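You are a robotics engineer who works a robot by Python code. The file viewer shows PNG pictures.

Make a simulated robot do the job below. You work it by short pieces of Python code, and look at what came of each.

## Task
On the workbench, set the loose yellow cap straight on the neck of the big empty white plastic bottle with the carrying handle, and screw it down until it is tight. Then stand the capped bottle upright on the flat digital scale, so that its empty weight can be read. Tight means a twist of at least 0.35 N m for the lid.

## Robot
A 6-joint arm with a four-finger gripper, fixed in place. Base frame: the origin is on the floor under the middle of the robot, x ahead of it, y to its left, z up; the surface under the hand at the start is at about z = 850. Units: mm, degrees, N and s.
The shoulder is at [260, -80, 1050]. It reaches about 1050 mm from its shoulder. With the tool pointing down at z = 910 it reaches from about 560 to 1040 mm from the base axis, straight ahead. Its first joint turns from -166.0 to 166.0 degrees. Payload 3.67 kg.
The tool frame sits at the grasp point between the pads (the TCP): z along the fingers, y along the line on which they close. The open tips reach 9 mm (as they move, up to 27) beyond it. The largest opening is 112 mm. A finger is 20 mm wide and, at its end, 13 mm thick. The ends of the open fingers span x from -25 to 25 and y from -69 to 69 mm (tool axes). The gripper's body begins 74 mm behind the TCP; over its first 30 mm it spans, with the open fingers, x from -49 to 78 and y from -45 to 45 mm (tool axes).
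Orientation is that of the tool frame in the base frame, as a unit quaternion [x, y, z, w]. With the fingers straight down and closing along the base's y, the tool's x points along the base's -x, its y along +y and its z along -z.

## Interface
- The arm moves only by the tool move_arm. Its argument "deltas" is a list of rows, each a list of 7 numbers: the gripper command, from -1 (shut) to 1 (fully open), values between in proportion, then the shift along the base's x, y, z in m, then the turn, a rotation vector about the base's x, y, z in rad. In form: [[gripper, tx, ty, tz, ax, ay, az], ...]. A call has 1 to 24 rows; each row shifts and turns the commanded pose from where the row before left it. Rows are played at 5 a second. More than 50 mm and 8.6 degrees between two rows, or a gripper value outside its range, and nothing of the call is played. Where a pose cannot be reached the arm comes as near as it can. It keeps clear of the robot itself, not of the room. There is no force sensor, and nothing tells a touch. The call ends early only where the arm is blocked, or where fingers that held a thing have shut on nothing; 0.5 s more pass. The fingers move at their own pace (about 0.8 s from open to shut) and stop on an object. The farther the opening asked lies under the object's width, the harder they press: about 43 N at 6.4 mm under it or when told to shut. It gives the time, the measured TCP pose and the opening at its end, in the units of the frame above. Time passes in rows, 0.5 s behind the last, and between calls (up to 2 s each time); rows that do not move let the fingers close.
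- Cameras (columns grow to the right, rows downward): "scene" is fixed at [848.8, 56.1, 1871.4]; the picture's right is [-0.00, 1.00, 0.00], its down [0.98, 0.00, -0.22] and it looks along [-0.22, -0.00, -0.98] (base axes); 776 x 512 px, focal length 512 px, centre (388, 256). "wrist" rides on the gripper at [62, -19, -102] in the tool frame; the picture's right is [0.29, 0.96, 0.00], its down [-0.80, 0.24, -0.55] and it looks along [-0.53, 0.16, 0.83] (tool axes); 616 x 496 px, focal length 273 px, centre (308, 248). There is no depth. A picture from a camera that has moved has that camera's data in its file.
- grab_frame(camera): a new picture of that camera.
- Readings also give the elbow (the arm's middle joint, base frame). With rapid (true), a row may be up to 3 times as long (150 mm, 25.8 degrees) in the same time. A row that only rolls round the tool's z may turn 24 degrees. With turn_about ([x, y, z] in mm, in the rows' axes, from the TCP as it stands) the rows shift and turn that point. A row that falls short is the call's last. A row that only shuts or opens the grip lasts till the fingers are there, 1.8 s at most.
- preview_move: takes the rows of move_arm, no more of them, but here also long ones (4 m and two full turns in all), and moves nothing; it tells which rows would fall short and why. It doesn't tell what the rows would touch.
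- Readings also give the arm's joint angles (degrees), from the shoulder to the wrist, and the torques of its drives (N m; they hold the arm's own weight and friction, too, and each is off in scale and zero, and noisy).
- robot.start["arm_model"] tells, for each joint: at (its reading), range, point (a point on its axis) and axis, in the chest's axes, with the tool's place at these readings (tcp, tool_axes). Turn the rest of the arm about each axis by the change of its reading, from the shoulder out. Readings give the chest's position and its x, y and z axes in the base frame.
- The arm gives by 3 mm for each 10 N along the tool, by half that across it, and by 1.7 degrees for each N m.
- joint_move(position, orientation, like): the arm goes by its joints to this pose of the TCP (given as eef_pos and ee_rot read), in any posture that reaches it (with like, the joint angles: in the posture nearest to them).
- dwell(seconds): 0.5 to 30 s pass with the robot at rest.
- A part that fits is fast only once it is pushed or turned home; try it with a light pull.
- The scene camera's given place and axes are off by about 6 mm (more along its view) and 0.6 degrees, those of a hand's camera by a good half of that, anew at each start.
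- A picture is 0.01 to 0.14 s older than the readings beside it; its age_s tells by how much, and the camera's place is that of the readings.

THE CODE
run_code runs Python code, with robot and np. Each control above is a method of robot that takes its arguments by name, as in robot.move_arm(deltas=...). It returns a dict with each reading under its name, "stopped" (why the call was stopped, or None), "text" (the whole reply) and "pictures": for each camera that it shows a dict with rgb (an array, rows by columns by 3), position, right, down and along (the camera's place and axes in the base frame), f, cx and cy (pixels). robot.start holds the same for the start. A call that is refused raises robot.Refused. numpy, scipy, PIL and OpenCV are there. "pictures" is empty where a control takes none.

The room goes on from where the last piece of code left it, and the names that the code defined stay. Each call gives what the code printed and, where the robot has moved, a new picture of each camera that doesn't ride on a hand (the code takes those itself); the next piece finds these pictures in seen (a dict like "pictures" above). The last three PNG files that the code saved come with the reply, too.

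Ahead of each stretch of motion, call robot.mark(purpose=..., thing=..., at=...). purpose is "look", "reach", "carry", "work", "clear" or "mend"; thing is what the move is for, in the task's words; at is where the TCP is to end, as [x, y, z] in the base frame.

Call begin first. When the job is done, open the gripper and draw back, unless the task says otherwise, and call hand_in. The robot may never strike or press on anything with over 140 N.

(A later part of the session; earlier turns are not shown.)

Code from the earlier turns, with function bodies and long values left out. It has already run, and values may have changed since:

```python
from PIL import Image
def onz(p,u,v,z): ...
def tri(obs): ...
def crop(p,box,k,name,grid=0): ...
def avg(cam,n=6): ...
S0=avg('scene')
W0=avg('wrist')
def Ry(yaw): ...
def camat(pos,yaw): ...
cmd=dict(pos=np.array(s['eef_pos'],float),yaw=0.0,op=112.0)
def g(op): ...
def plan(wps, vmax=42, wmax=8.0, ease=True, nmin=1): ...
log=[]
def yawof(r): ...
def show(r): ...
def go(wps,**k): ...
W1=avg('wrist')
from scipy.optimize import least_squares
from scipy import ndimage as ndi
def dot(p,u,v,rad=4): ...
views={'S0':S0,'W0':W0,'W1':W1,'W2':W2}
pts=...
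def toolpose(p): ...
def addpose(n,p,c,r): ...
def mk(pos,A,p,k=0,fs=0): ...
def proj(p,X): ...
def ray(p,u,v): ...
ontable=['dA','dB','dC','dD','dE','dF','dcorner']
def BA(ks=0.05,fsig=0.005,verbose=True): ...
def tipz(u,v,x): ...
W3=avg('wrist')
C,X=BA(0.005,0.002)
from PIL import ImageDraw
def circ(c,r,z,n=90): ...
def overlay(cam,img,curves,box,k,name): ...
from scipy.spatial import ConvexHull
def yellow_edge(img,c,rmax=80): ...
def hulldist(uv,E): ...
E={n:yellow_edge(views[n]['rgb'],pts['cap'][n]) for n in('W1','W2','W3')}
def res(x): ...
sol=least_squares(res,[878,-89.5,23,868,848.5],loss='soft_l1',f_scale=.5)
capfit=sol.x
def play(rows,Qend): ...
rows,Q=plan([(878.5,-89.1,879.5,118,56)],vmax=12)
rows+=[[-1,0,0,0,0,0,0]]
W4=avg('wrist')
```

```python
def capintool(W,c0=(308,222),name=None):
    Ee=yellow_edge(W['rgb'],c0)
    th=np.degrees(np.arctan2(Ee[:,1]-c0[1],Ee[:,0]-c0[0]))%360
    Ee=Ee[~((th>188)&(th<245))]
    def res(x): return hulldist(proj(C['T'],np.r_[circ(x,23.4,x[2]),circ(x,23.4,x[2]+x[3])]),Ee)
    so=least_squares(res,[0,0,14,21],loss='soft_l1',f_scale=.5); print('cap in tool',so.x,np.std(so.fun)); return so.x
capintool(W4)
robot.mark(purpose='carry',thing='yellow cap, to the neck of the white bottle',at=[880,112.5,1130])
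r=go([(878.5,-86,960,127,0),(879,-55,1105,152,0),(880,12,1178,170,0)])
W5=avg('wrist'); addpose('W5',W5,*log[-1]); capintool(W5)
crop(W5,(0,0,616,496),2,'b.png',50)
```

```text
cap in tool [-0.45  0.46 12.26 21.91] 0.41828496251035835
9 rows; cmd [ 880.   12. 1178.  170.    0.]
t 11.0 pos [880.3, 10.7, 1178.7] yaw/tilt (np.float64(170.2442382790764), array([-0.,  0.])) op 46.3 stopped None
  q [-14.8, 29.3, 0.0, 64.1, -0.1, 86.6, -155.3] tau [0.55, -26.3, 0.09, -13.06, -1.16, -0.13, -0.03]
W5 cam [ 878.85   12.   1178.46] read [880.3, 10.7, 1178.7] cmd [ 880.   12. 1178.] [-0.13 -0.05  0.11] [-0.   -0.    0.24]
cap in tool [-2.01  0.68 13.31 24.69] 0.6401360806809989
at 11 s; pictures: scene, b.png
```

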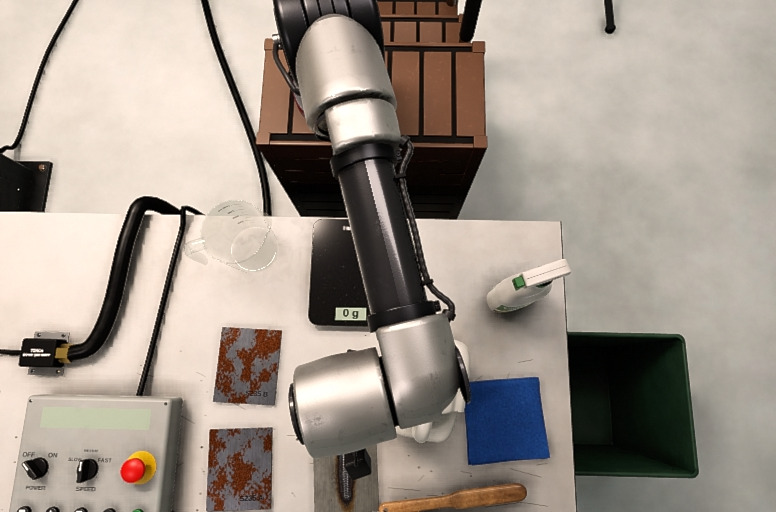

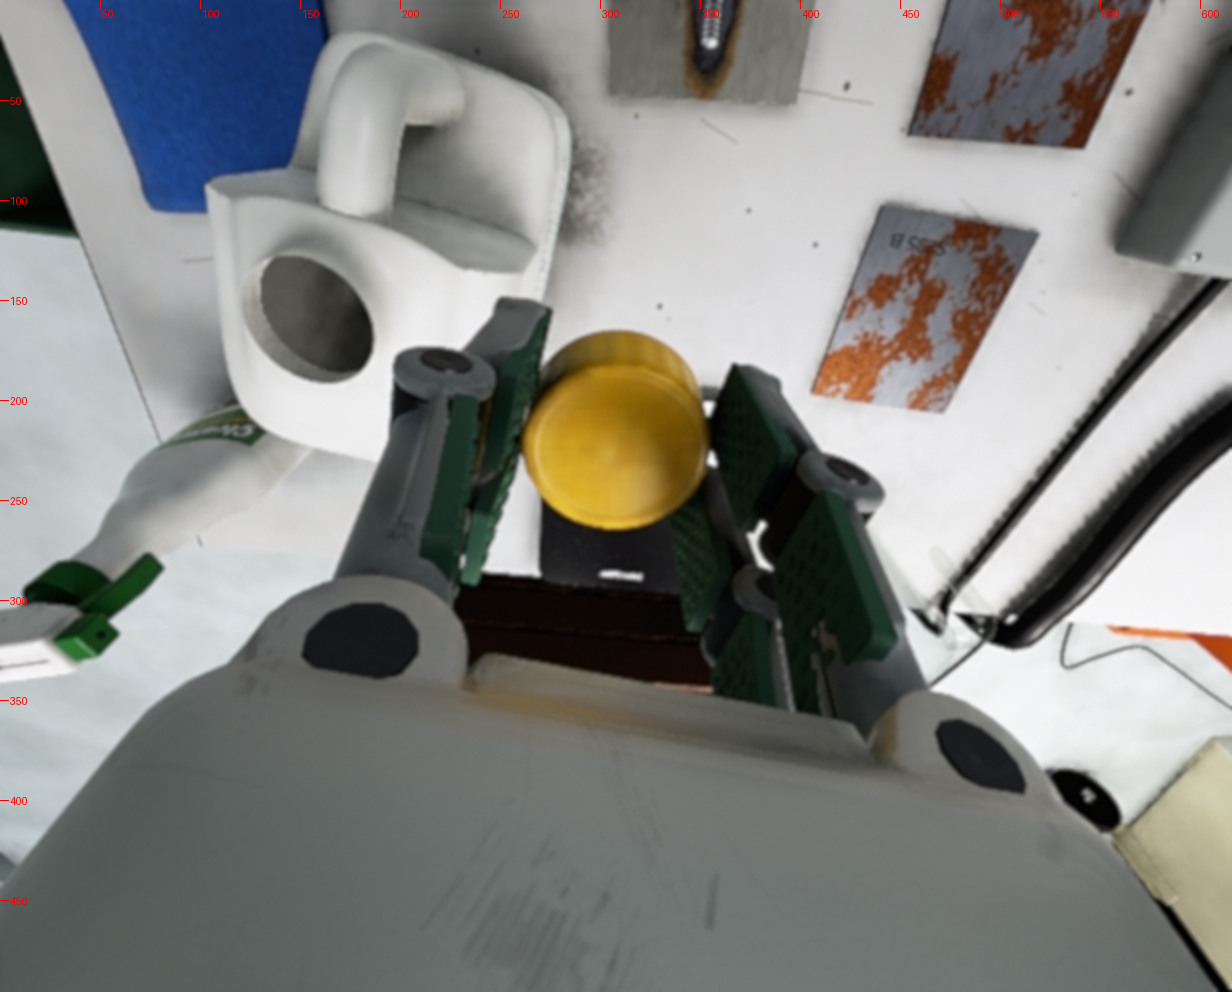

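```python
for k,uv in dict(dA=(330,153),dB=(407.8,122.3),dC=(423.3,43.3),dD=(374.5,105.5),dG=(318.3,58)).items(): pts[k]['W5']=dot(W5,*uv,4)
pts['logo']['W5']=(310.7,287.8)
pts['A1']['W5']=(454,67.5)
C,X=BA(0.005,0.002,False)
print(C['W5']['tool'][0])
def enh(img,lo,hi): return np.clip((img.astype(float)-lo)*255/(hi-lo),0,255).astype(np.uint8)
overlay(C['W5'],enh(W5['rgb'],100,240),[(circ(X['neck'],20.3,X['neck'][2]),'red')],(105,105,205,205),11,'a.png')
a=np.hstack([W4['rgb'][140:280,245:375],W5['rgb'][140:280,245:375]]); crop(a,(0,0,260,140),6,'b.png',10)
```

```text
cost 27.480644357197853 scene [ 0.11 -1.4   5.95 -0.45 -0.07  1.14] wrist [ 0.85  0.38 -3.32 -0.01 -0.29  0.31] [0.41 0.39 0.52 0.1  0.12 0.15] k [-0.06  0.11] f [-0.02  0.01] table,scale [848.16 866.68] [1.06 1.42]
cap [878.27 -89.44 868.46] [0.66 0.67 1.8 ] {'S0': [-0.3, 0.2], 'W1': [-0.3, 0.1], 'W2': [-0.1, 0.8], 'W3': [0.2, -0.3]}
neck [ 879.98  113.05 1104.13] [1.07 1.7  2.7 ] {'S0': [-0.0, 0.0], 'W1': [0.0, 0.0]}
[ 879.59   11.59 1178.23]
at 11 s; pictures: a.png, b.png
```

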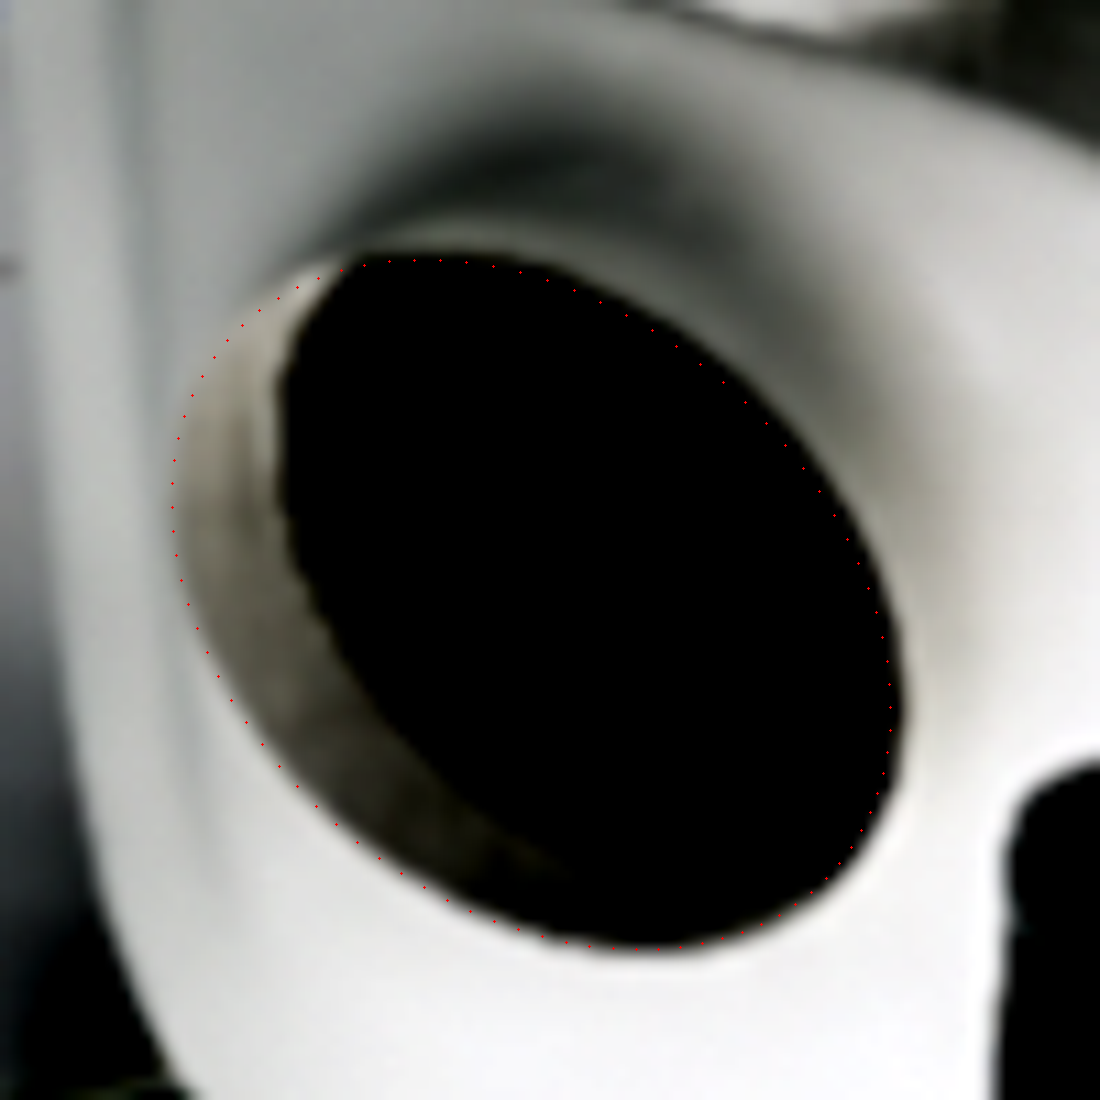

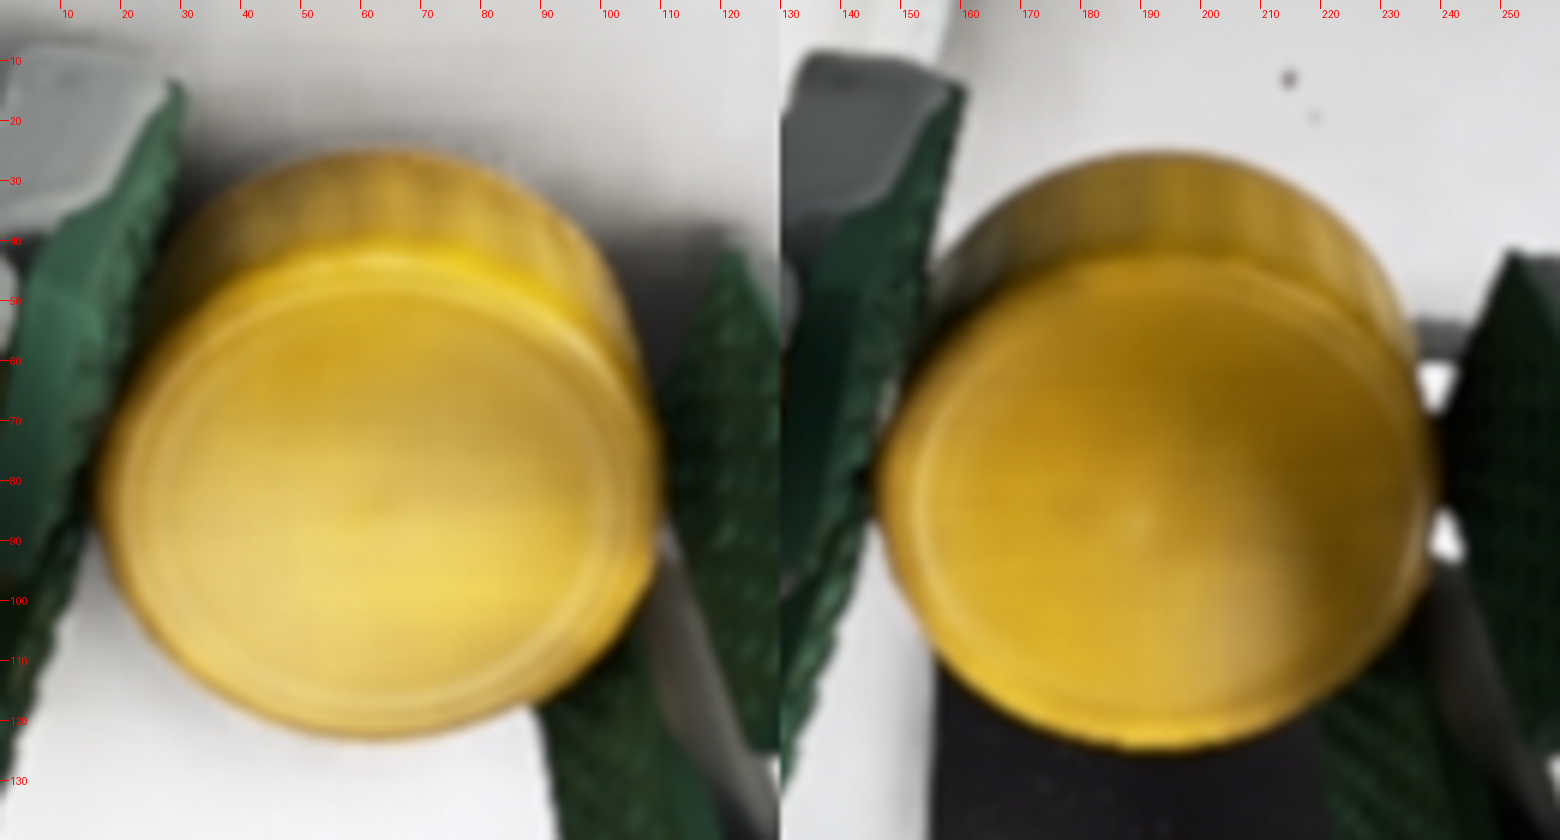

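```python
def rimedge(cam,img,c,r,z,w=2.5):
    P=circ(c,r,z,73)[:-1]; uv=proj(cam,P); cc=proj(cam,[c[0],c[1],z]); gi=img.astype(float).mean(2); out=[]
    for q in uv:
        d=(q-cc)/np.linalg.norm(q-cc); t=np.arange(-w,w,.1); pr=ndi.map_coordinates(gi,[q[1]+t*d[1]-.5,q[0]+t*d[0]-.5],order=3); gr=np.gradient(pr)/.1; i=np.argmax(gr)
        if gr[i]>9 and 2<i<len(t)-3: out.append(q+t[i]*d)
    return np.array(out)
EN={n:rimedge(C[n],views[n]['rgb'],X['neck'],20.3,X['neck'][2],2.0) for n in('S0','W1','W5')}
print({n:len(e) for n,e in EN.items()})
for ns in (('S0','W1','W5'),('W1','W5')):
    so=least_squares(lambda x:np.concatenate([hulldist(proj(C[n],circ(x,x[3],x[2])),EN[n]) for n in ns]),[*X['neck'],20.3],loss='soft_l1',f_scale=.3); print(ns,so.x,np.std(so.fun))
neck=so.x
r=go([(880.3,85,1170,181,0),(880.5,112.8,1148,186,0)],vmax=30)
print(r['text'])
W6=avg('wrist'); addpose('W6',W6,*log[-1])
crop(W6,(0,0,616,496),2,'b.png',50)
```

```text
{'S0': 66, 'W1': 49, 'W5': 63}
('S0', 'W1', 'W5') [ 880.14  112.65 1104.34   20.43] 0.5834946932378807
('W1', 'W5') [ 880.36  112.43 1104.81   20.4 ] 0.5525275006602856
5 rows; cmd [ 880.5  112.8 1148.   186.     0. ]
t 13.4 pos [878.5, 111.1, 1148.8] yaw/tilt (np.float64(-174.26976469429886), array([0.34, 0.13])) op 46.3 stopped None
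  q [-23.3, 33.1, 0.0, 62.2, 0.0, 84.9, -162.5] tau [0.04, -27.54, 0.12, -13.05, -1.32, -0.05, 0.05]
t: 13.4
eef_pos: [878.5, 111.1, 1148.8]
ee_rot: [0.999, 0.05, -0.003, 0.001]
opening: 46.3
joint angles: [-23.3, 33.1, 0.0, 62.2, 0.0, 84.9, -162.5]
joint torques: [0.04, -27.54, 0.12, -13.05, -1.32, -0.05, 0.05]
elbow: [503.0, 25.8, 1380.5]
joints allow a turn about the tool's z of: [330.0, -10.0]
chest position: [262.1, -0.1, 1049.2]
chest axes: [[1.0, 0.0, -0.0017], [-0.0001, 1.0, -0.0002], [0.0017, 0.0002, 1.0]]
W6 cam [ 877.92  110.89 1149.47] read [878.5, 111.1, 1148.8] cmd [ 880.5  112.8 1148. ] [ 0.    0.26 -0.35] [-0.13  0.34 -0.27]
at 13 s; pictures: scene, b.png
```

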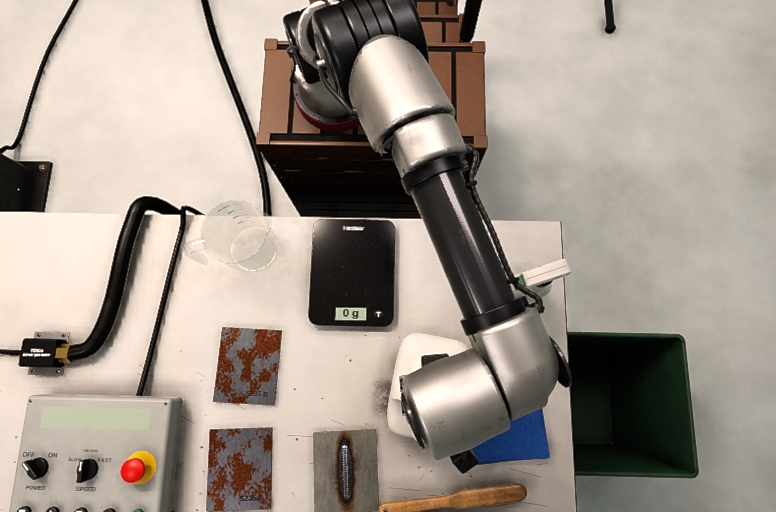

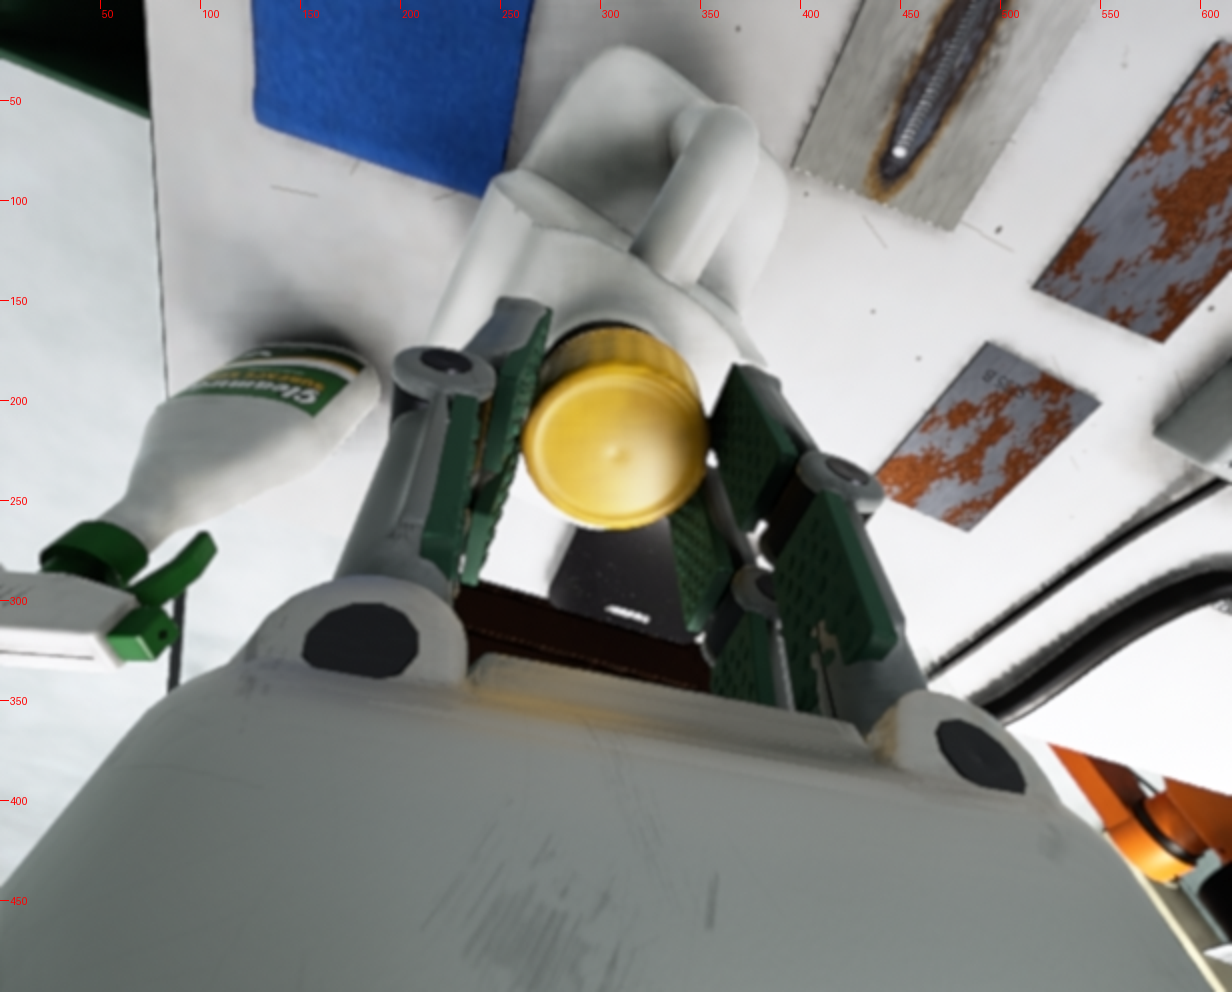

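```python
def camfrom(t,Rm,W=None):
    T=C['T']; c=mk(t+Rm.apply(T['position']),Rm.apply([T['right'],T['down'],T['along']]),W or W0,T['k']); c['f']=T['f']; c['tool']=(t,Rm); return c
for k,uv in dict(dB=(459.4,179.2),dC=(499.2,115.2),dD=(436.6,155.7)).items(): pts[k]['W6']=dot(W6,*uv,4)
pts['logo']['W6']=(314,307); pts['A1']['W6']=(516,143.7)
pts['dH']=dict(S0=dot(S0,408.8,455.5,3),W6=dot(W6,369,14.5,4),W5=dot(W5,239,25.5,3)); ontable.append('dH')
C,X=BA(0.005,0.002,False)
t,Rm=C['W6']['tool']; print(t,np.degrees((Rm*Ry(186).inv()).as_rotvec()),'neck in tool',Rm.inv().apply(neck[:3]-t))
overlay(C['W6'],W6['rgb'],[(circ(neck,20.4,neck[2]),'red')],(255,135,365,235),11,'a.png')
ct=capintool(W6)
overlay(C['T'],W6['rgb'],[(circ([-.5,.4],23.4,12.5),'red'),(circ([-.5,.4],23.4,34),'blue')],(245,145,375,275),9,'b.png')
```

```text
cost 299.28792536118186 scene [ 0.15 -0.32  6.63 -0.5  -0.06  1.13] wrist [ 0.92  0.37 -3.23 -0.04 -0.33  0.37] [0.39 0.38 0.51 0.09 0.11 0.15] k [-0.04 -0.14] f [-0.02  0.  ] table,scale [848.37 866.92] [1.   1.39]
cap [878.18 -89.46 868.54] [0.65 0.66 1.77] {'S0': [-0.3, 0.2], 'W1': [-0.3, 0.1], 'W2': [-0.1, 0.7], 'W3': [0.2, -0.3]}
neck [ 880.08  113.38 1103.87] [1.06 1.67 2.68] {'S0': [-0.1, 0.1], 'W1': [0.1, 0.0]}
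[ 878.53  111.73 1148.8 ] [-0.12  0.3   0.06] neck in tool [ 2.14 -0.56 43.98]
cap in tool [-2.68  1.   14.78 28.38] 0.7378010416628905
at 13 s; pictures: a.png, b.png
```

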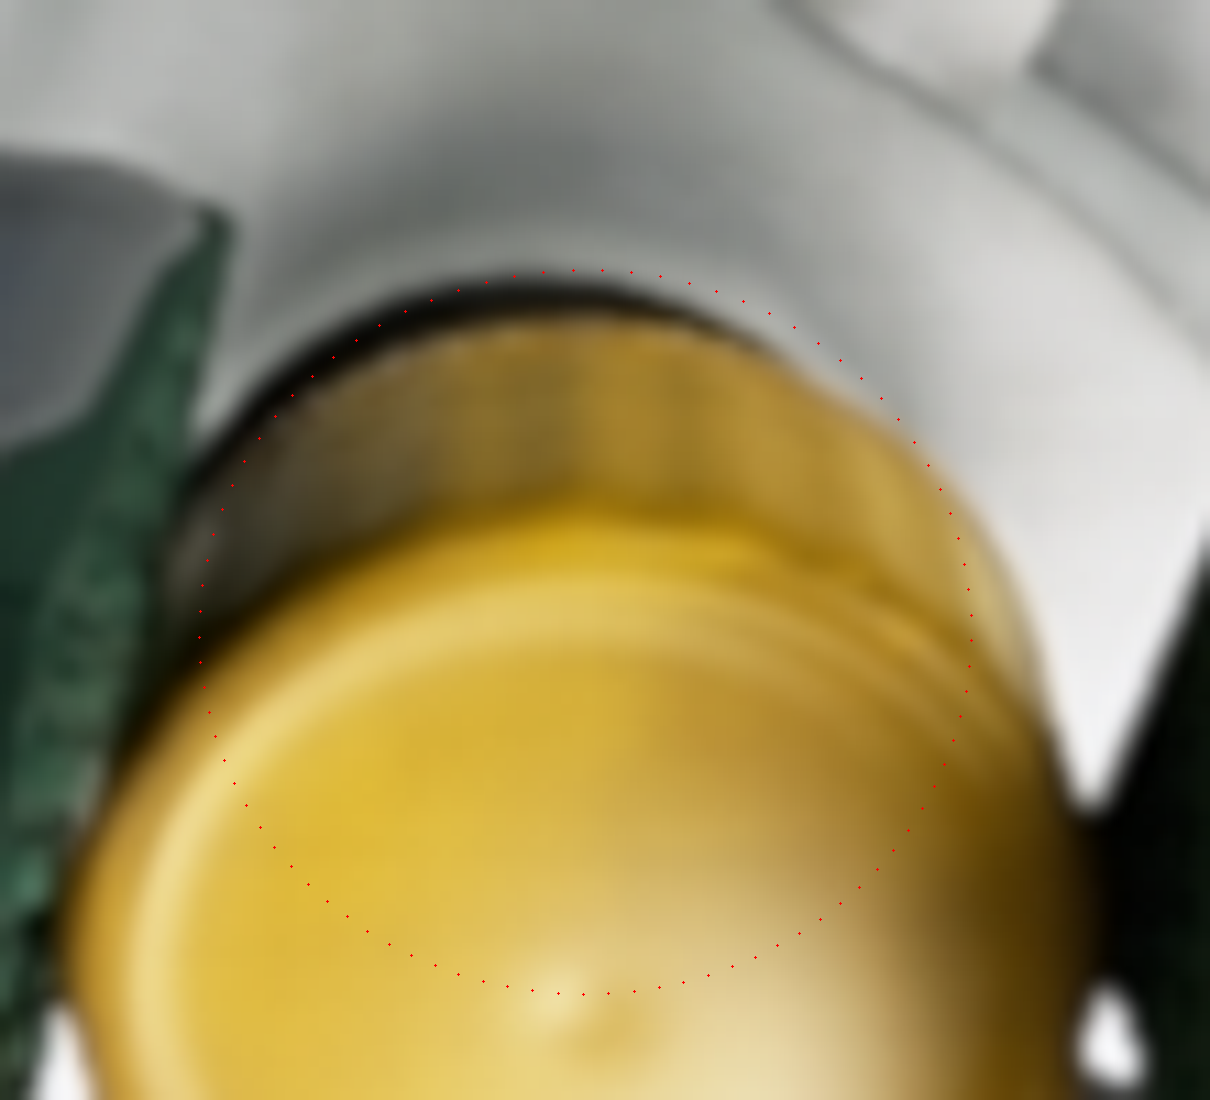

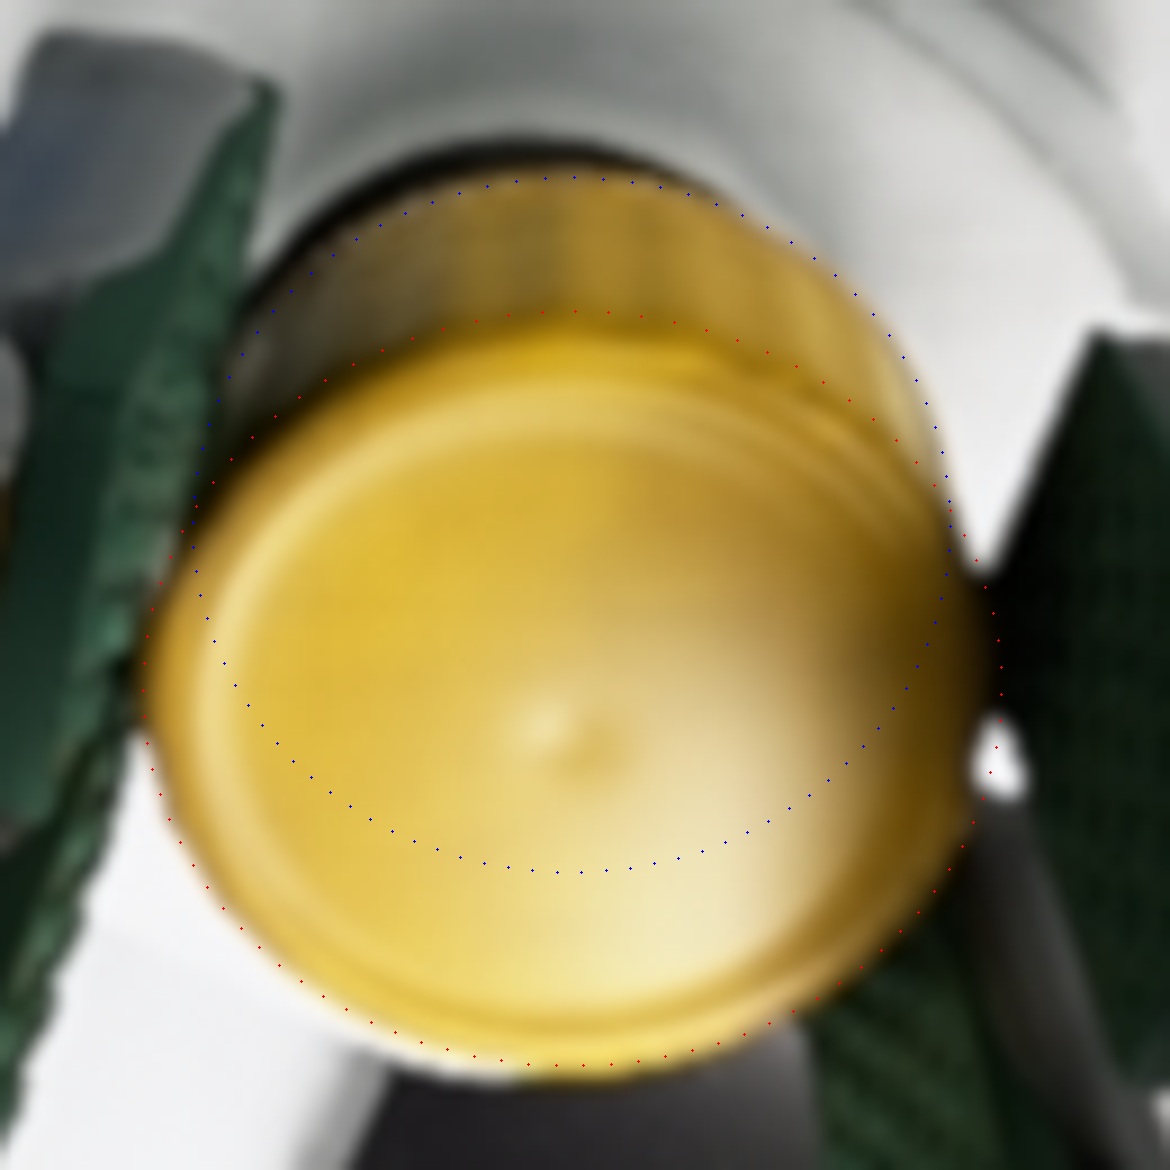

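```python
for k in pts:
    if 'W6' in pts[k]: print(k,{v:np.round(proj(C[v],X[k])-uv,1).tolist() for v,uv in pts[k].items()})
del pts['dH']; del pts['A1']
C,X=BA(0.005,0.002,False)
t,Rm=C['W6']['tool']; print(t,np.degrees((Rm*Ry(186).inv()).as_rotvec()),'neck in tool',Rm.inv().apply(neck[:3]-t))
e=rimedge(C['T'],W6['rgb'],[2.1,-1.7],20.4,44,2.5); e=e[(e[:,1]<178)&(e[:,0]>273)&(e[:,0]<320)]; print(len(e))
for z in (43,44,45):
    so=least_squares(lambda x:hulldist(proj(C['T'],circ(x,20.4,z)),e),[2,-1]); print(z,so.x,np.std(so.fun),'world',t+Rm.apply([*so.x,z]),'shift',Rm.apply([so.x[0]+.4,so.x[1]-.1,0]))
```

```text
dB {'S0': [0.0, -0.1], 'W1': [-0.0, -0.0], 'W2': [0.0, -0.2], 'W3': [-0.0, 0.2], 'W5': [0.0, -0.1], 'W6': [0.1, -0.1]}
dC {'S0': [-0.1, -0.0], 'W1': [0.1, 0.0], 'W2': [0.1, -0.1], 'W5': [-0.5, -0.2], 'W6': [0.3, 0.1]}
dD {'S0': [0.1, -0.0], 'W1': [0.1, -0.0], 'W2': [-0.1, -0.1], 'W3': [0.1, 0.1], 'W5': [-0.2, 0.0], 'W6': [0.4, -0.4]}
A1 {'S0': [-0.0, 0.4], 'W1': [0.0, -0.2], 'W5': [-0.5, -0.4], 'W6': [0.0, 0.6]}
logo {'S0': [-0.2, -0.1], 'W1': [-0.3, 0.2], 'W0': [-0.1, -0.2], 'W5': [0.3, 0.5], 'W6': [-0.3, -0.4]}
dH {'S0': [0.4, -0.6], 'W6': [-1.1, 0.3], 'W5': [14.1, -31.8]}
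cost 27.69669498543465 scene [ 0.13 -1.37  6.09 -0.44 -0.07  1.13] wrist [ 0.83  0.35 -3.3  -0.02 -0.29  0.3 ] [0.39 0.38 0.51 0.09 0.11 0.15] k [-0.05  0.11] f [-0.02 -0.  ] table,scale [848.04 866.53] [0.99 1.39]
cap [878.23 -89.4  868.36] [0.64 0.66 1.77] {'S0': [-0.3, 0.2], 'W1': [-0.3, 0.1], 'W2': [-0.1, 0.8], 'W3': [0.2, -0.3]}
neck [ 879.96  113.13 1104.09] [1.05 1.68 2.69] {'S0': [-0.0, 0.0], 'W1': [0.0, 0.0]}
[ 879.03  111.49 1148.76] [-0.08  0.2  -0.19] neck in tool [ 1.58 -0.84 43.95]
17
43 [ 1.29 -2.99] 0.09539752296784952 world [ 879.86  114.53 1105.76] shift [ 1.37  3.24 -0.01]
44 [ 1.   -2.96] 0.0901944078568608 world [ 879.57  114.47 1104.76] shift [ 1.09  3.19 -0.01]
45 [ 0.72 -2.93] 0.09050331514459857 world [ 879.29  114.42 1103.76] shift [ 0.8   3.13 -0.01]
at 13 s; pictures: none, as the robot has not moved
```

```python
r=go([(881.4,115.6,1142,186,0),(881.4,115.6,1126,186,0)],vmax=6)
W7=avg('wrist'); print(toolpose(W7)[0])
crop(W7,(0,0,616,496),2,'b.png',50)
crop(W7,(225,100,395,280),6,'a.png',10)
```

```text
5 rows; cmd [ 881.4  115.6 1126.   186.     0. ]
t 14.9 pos [882.6, 114.2, 1131.5] yaw/tilt (np.float64(-174.15576738115848), array([0.21, 0.35])) op 46.1 stopped None
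  q [-23.6, 33.8, 0.0, 63.9, -0.2, 82.6, -162.2] tau [1.52, -20.63, 0.12, -8.87, -0.39, -0.98, -0.03]
[ 881.4   114.83 1131.68]
at 15 s; pictures: scene, b.png, a.png
```

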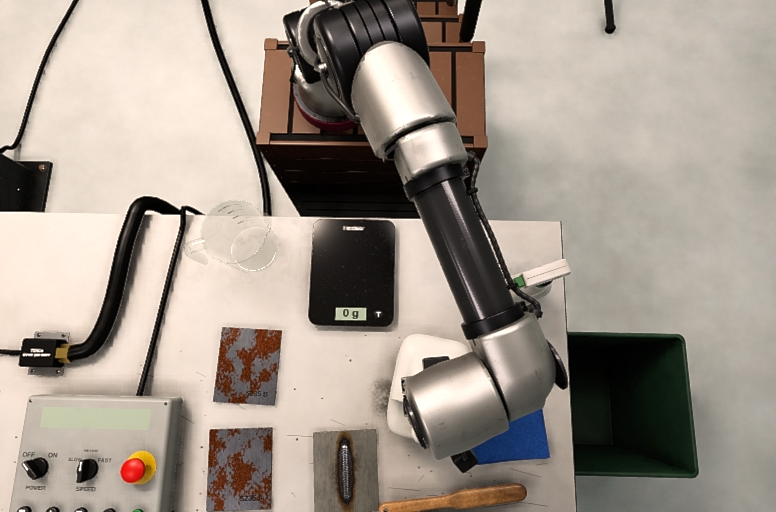

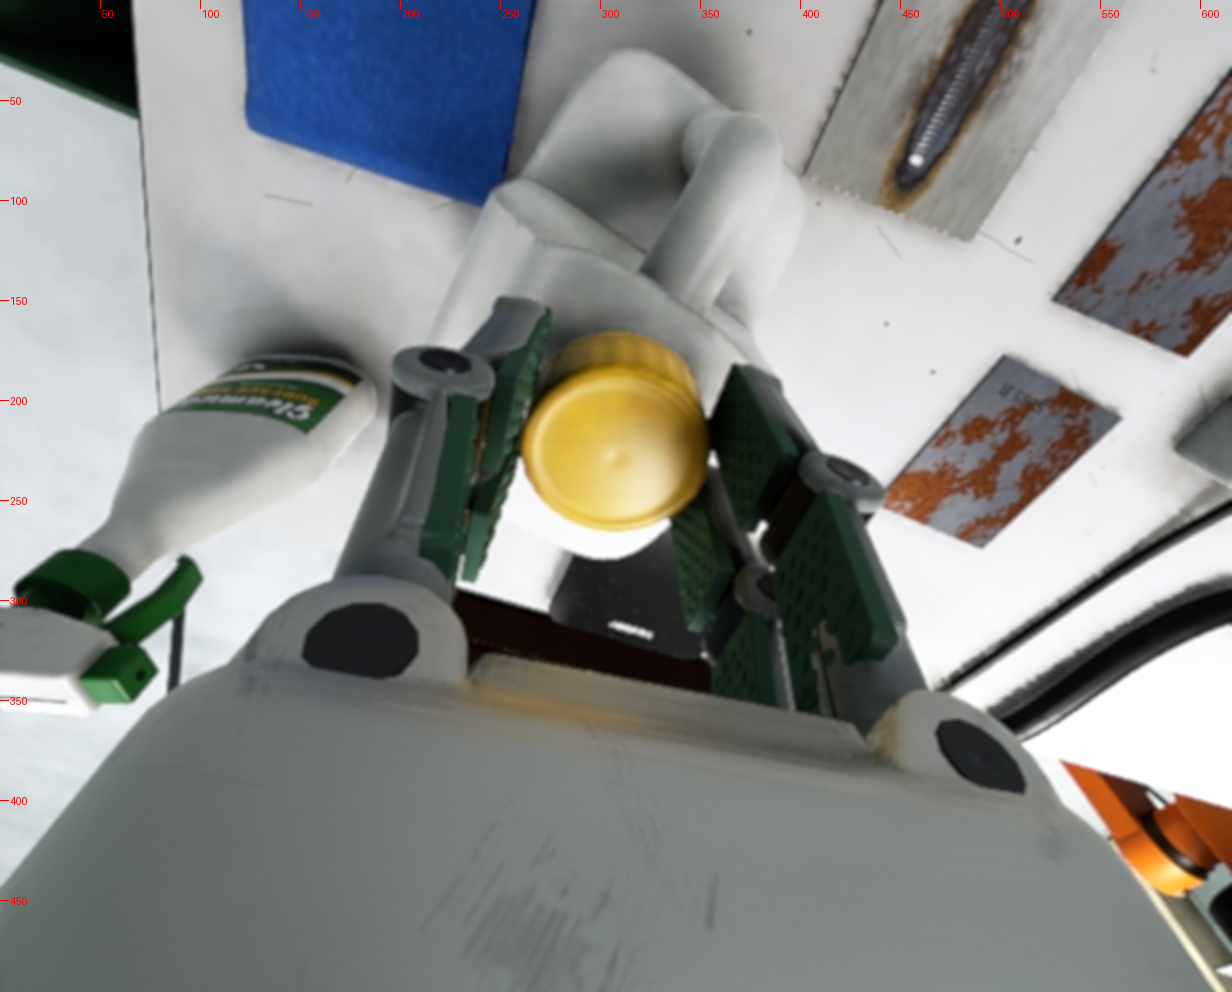

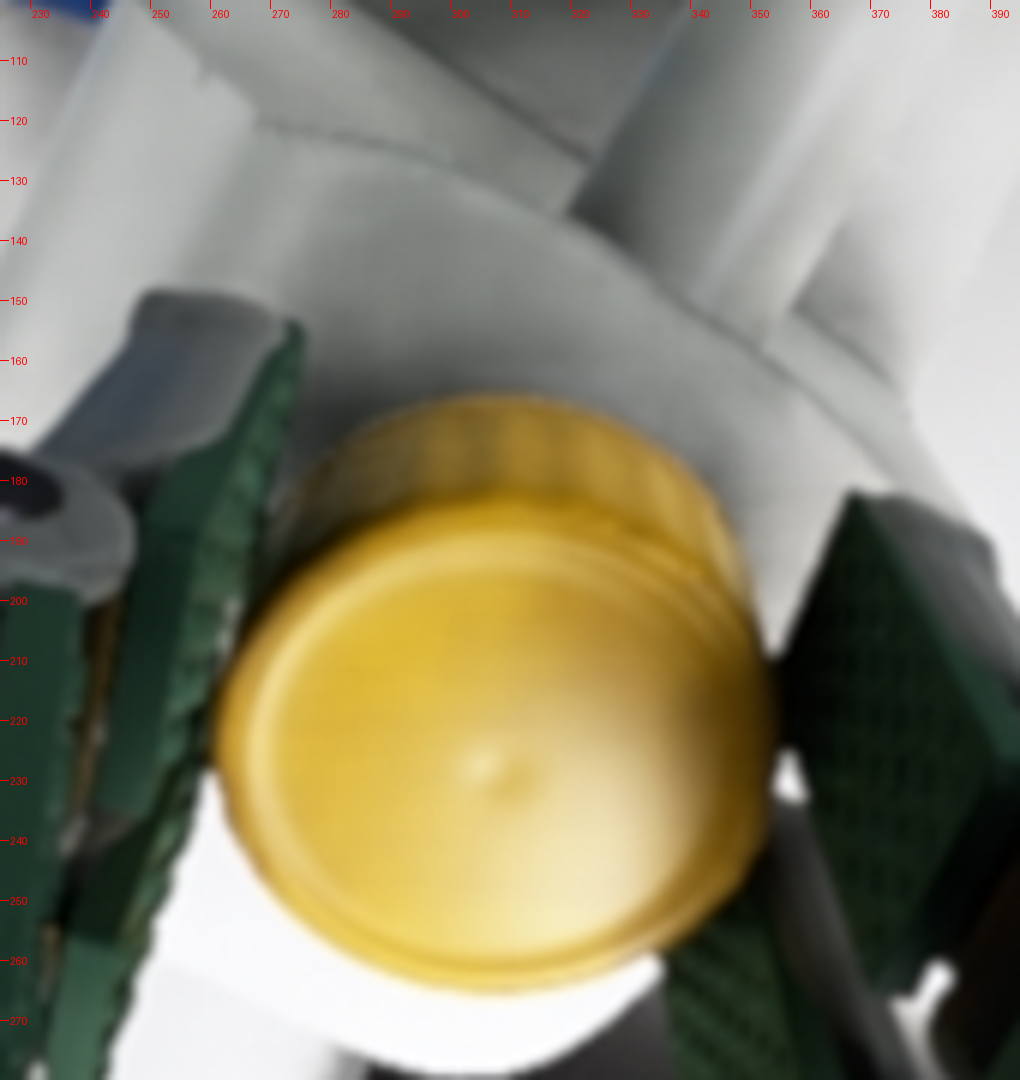

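```python
def turn(steps,shifts=()):
    rows=[];tot=np.zeros(3)
    for i,a in enumerate(steps):
        d=np.array(shifts[i],float) if i<len(shifts) else np.zeros(3); tot+=d
        rows.append([-1,*(d/1000).tolist(),0.0,0.0,float(-np.radians(a))])
    return play(rows,[*(cmd['pos']+tot),cmd['yaw']-sum(steps),0])
S7=avg('scene')
robot.mark(purpose='work',thing='yellow cap, screw it down on the bottle',at=[880.7,115,1128])
r=turn([8]+[20]*8+[12],[(-.7,-.3,-2)])
W8=avg('wrist'); print(toolpose(W8)[0]); S8=avg('scene')
crop(W8,(0,0,616,496),2,'b.png',50)
crop(np.hstack([x['rgb'][310:480,360:490] for x in (S0,S7,S8)]),(0,0,390,170),4,'a.png')
```

```text
10 rows; cmd [ 880.7  115.3 1124.     6.     0. ]
t 17.4 pos [880.1, 113.5, 1129.3] yaw/tilt (np.float64(6.308328329964464), array([-0.22, -0.24])) op 46.1 stopped None
  q [-23.4, 33.3, 0.0, 65.0, 0.3, 81.5, 17.1] tau [1.72, -22.56, -0.01, -9.6, -0.96, 0.0, 0.02]
[ 879.64  115.18 1130.22]
at 17 s; pictures: scene, b.png, a.png
```

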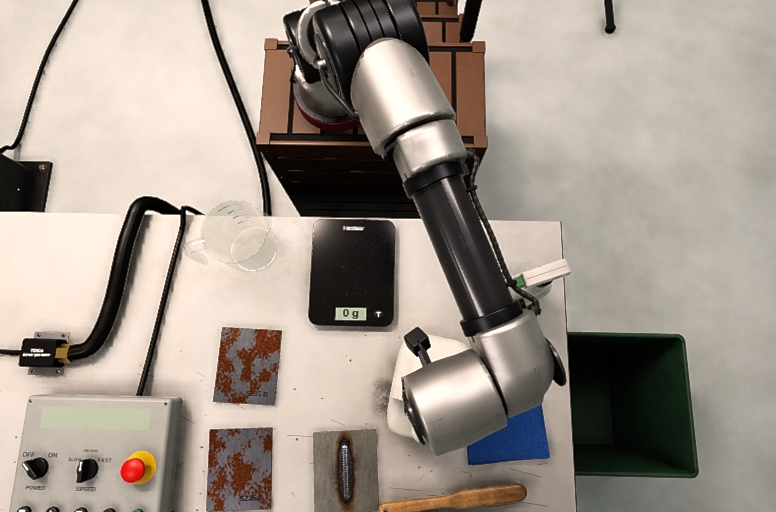

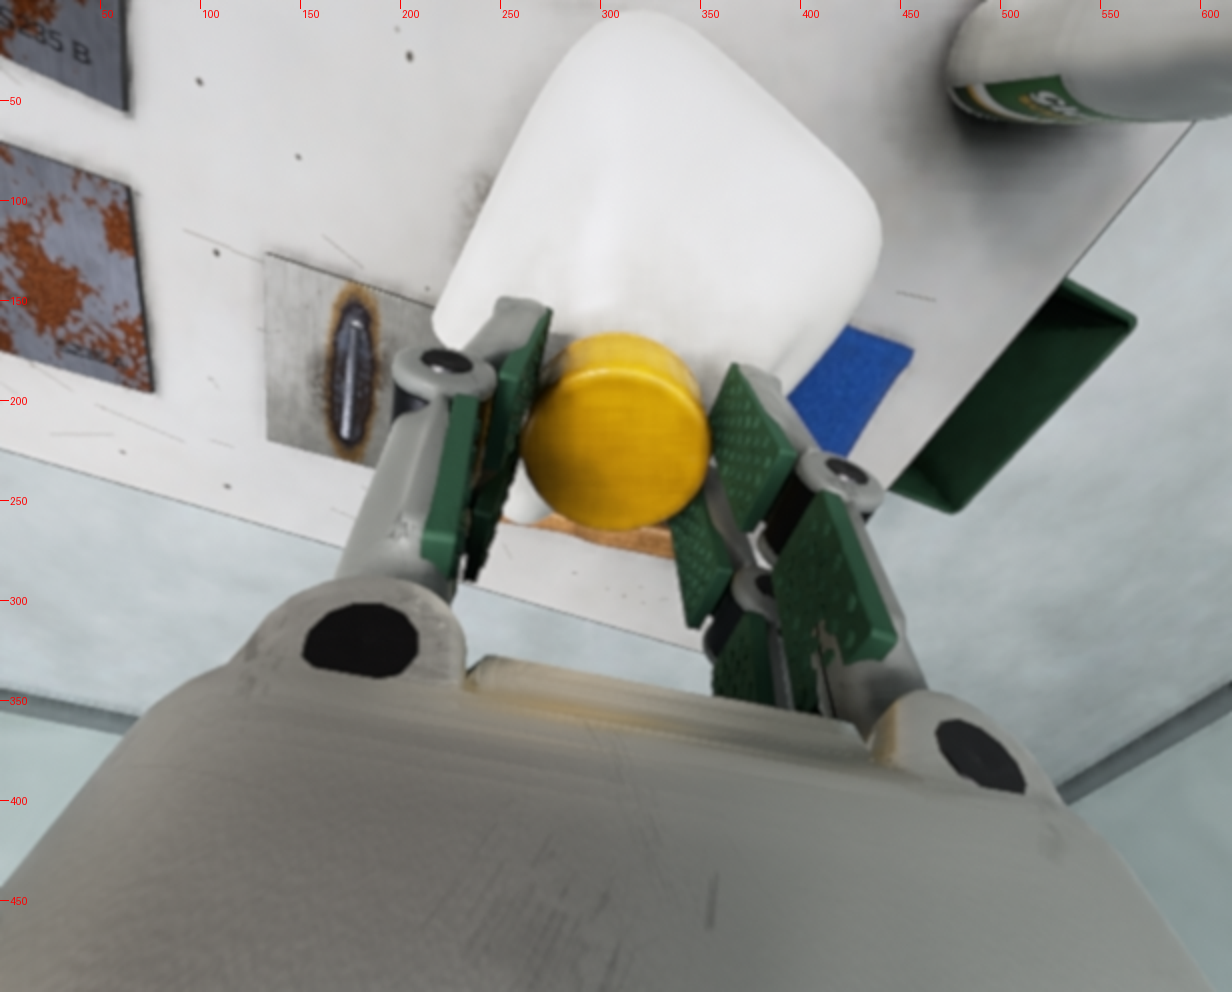

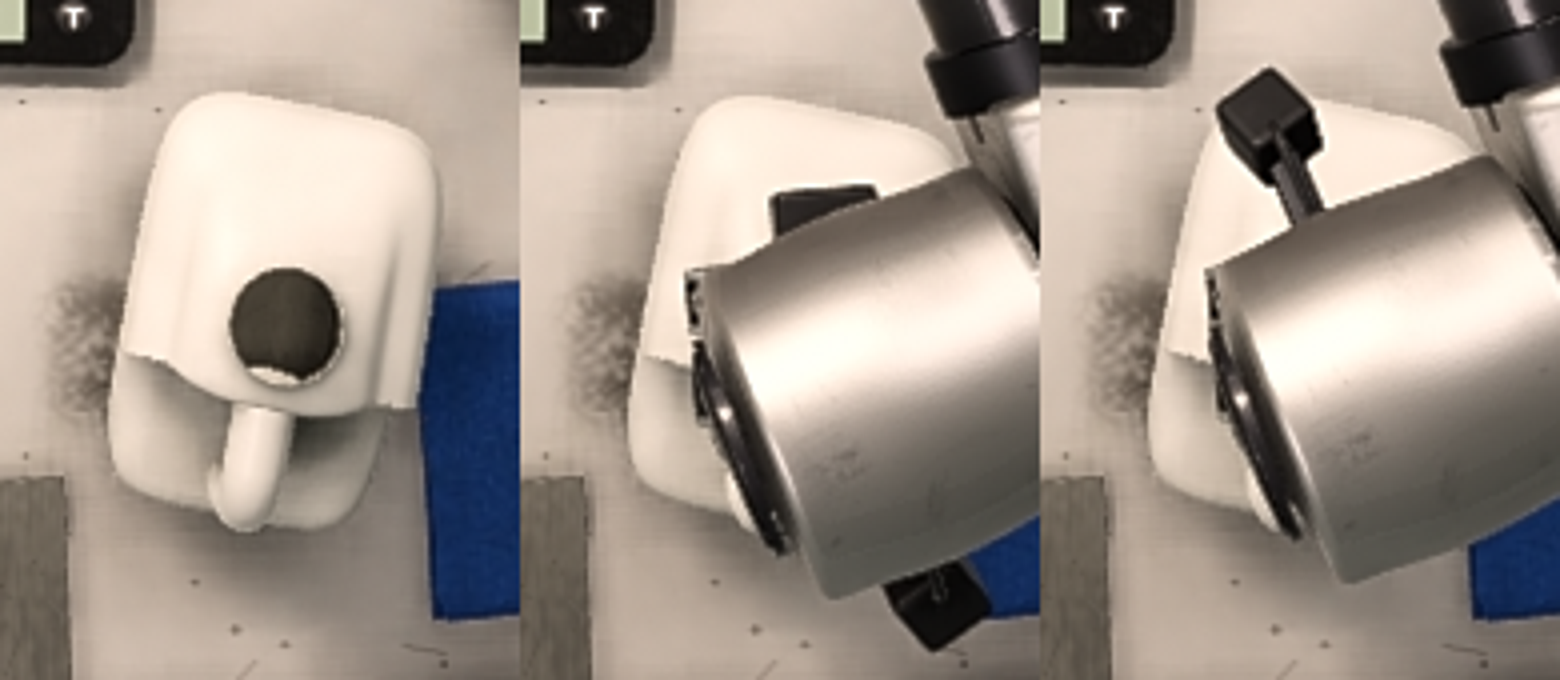

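```python
r=turn([8,8,20,20,20,14],[(0,-.3,-2.5),(0,-.2,-2.5)])
if abs(r['joint torques'][6])<0.15 and not r['stopped']:
    r=turn([16,14])
    if abs(r['joint torques'][6])<0.15 and not r['stopped']:
        r=turn([15,12])
print(r['text'])
W9=avg('wrist'); print(toolpose(W9)[0]); S9=avg('scene')
crop(W9,(0,0,616,496),2,'b.png',50)
crop(np.hstack([x['rgb'][310:480,360:490] for x in (S7,S8,S9)]),(0,0,390,170),4,'a.png')
```

```text
6 rows; cmd [ 880.7  114.8 1119.   -84.     0. ]
t 19.1 pos [878.6, 112.9, 1127.8] yaw/tilt (np.float64(-83.35276850747918), array([-0.32, -0.02])) op 46.1 stopped None
  q [-23.5, 33.2, 0.0, 65.4, -0.1, 81.1, 106.7] tau [0.16, -17.16, 0.13, -6.56, -0.07, -0.33, 0.39]
t: 19.1
eef_pos: [878.6, 112.9, 1127.8]
ee_rot: [0.665, 0.747, 0.002, 0.002]
opening: 46.1
joint angles: [-23.5, 33.2, 0.0, 65.4, -0.1, 81.1, 106.7]
joint torques: [0.16, -17.16, 0.13, -6.56, -0.07, -0.33, 0.39]
elbow: [504.8, 27.1, 1381.3]
joints allow a turn about the tool's z of: [60.0, -280.0]
chest position: [262.1, 0.2, 1049.7]
chest axes: [[1.0, 0.0, -0.0011], [0.0, 1.0, -0.0001], [0.0011, 0.0001, 1.0]]
[ 880.38  113.67 1128.55]
at 19 s; pictures: scene, b.png, a.png
```

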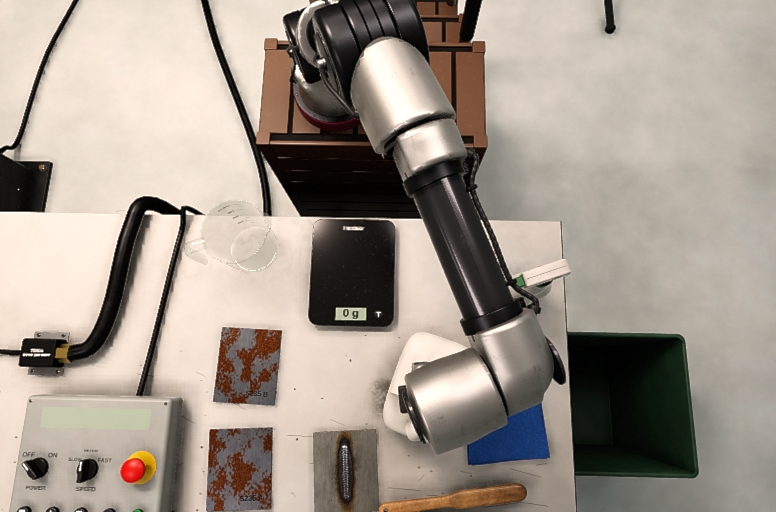

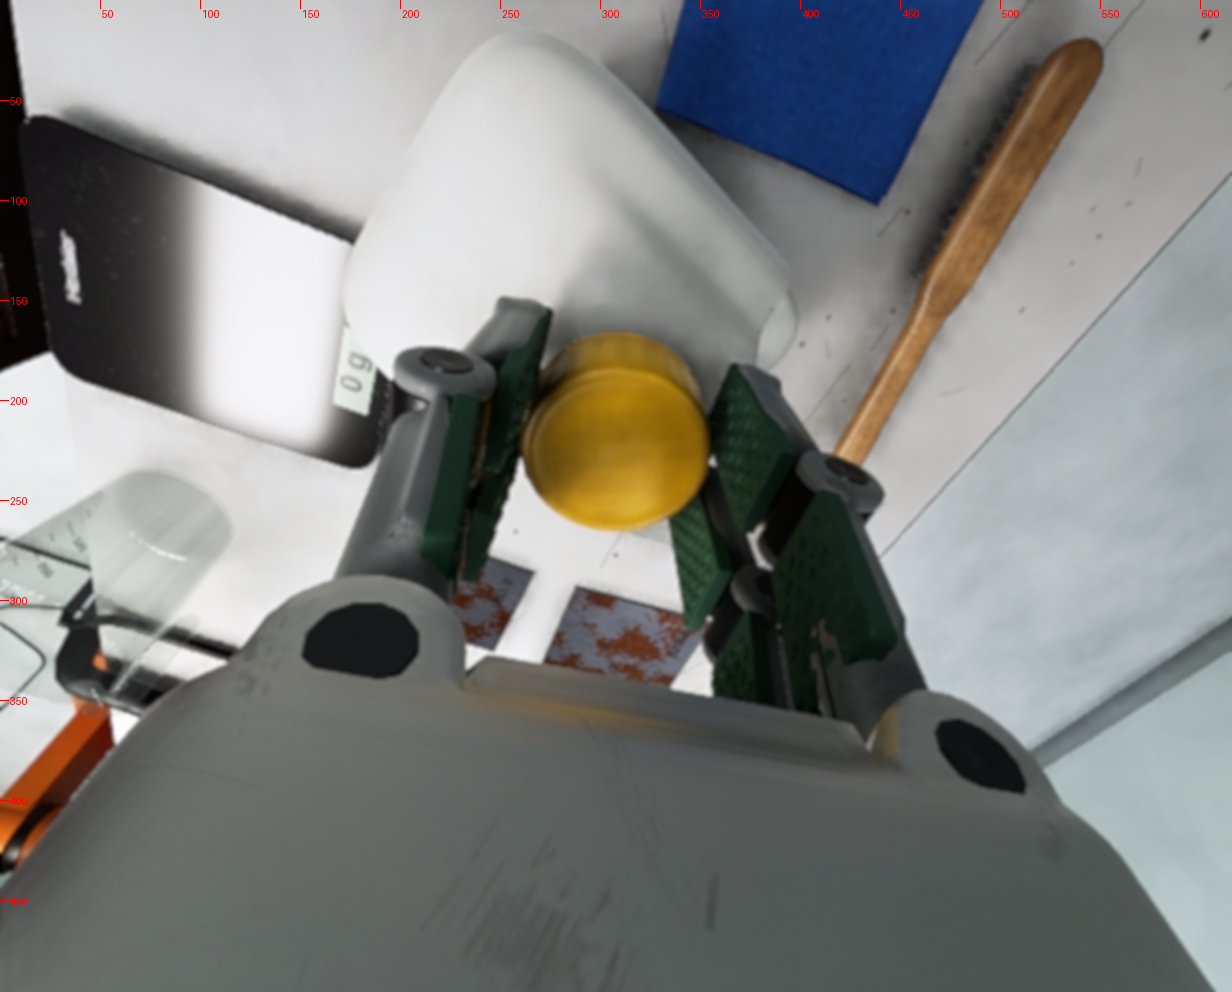

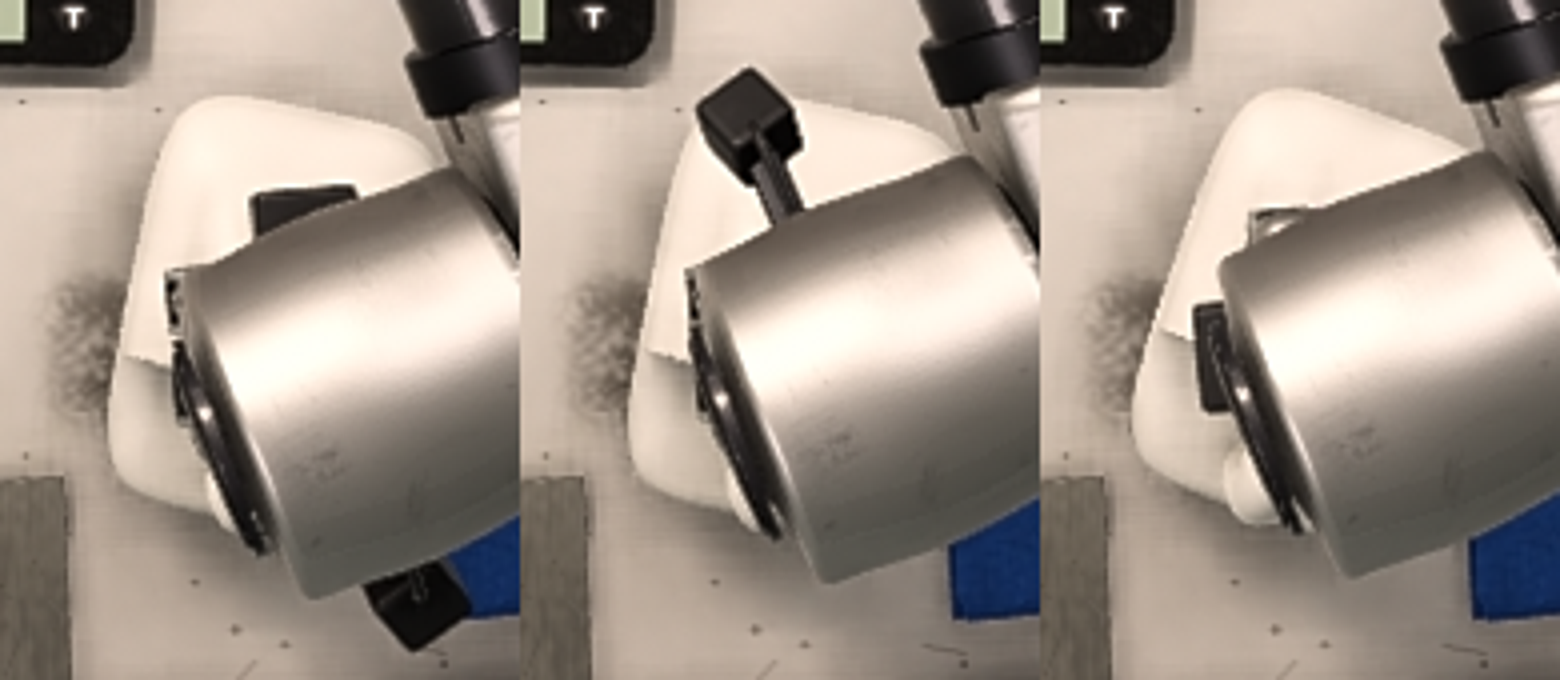

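```python
r=turn([0,0,5,5,4],[(0,0,-4),(0,0,-4)])
W10=avg('wrist'); print(toolpose(W10)[0]); S10=avg('scene')
crop(np.hstack([x['rgb'][10:300,160:420] for x in (W9,W10)]),(0,0,520,290),3,'b.png')
crop(np.hstack([x['rgb'][310:480,360:490] for x in (S8,S9,S10)]),(0,0,390,170),4,'a.png')
```

```text
5 rows; cmd [ 880.7  114.8 1111.   -98.     0. ]
t 20.5 pos [878.5, 112.7, 1127.7] yaw/tilt (np.float64(-96.48545418606186), array([-0.32,  0.02])) op 46.1 stopped None
  q [-23.4, 33.3, 0.0, 65.3, -0.2, 81.1, 119.9] tau [0.47, -5.96, 0.1, 2.75, 1.45, 0.11, 0.83]
[ 880.49  113.41 1128.95]
at 20 s; pictures: scene, b.png, a.png
```

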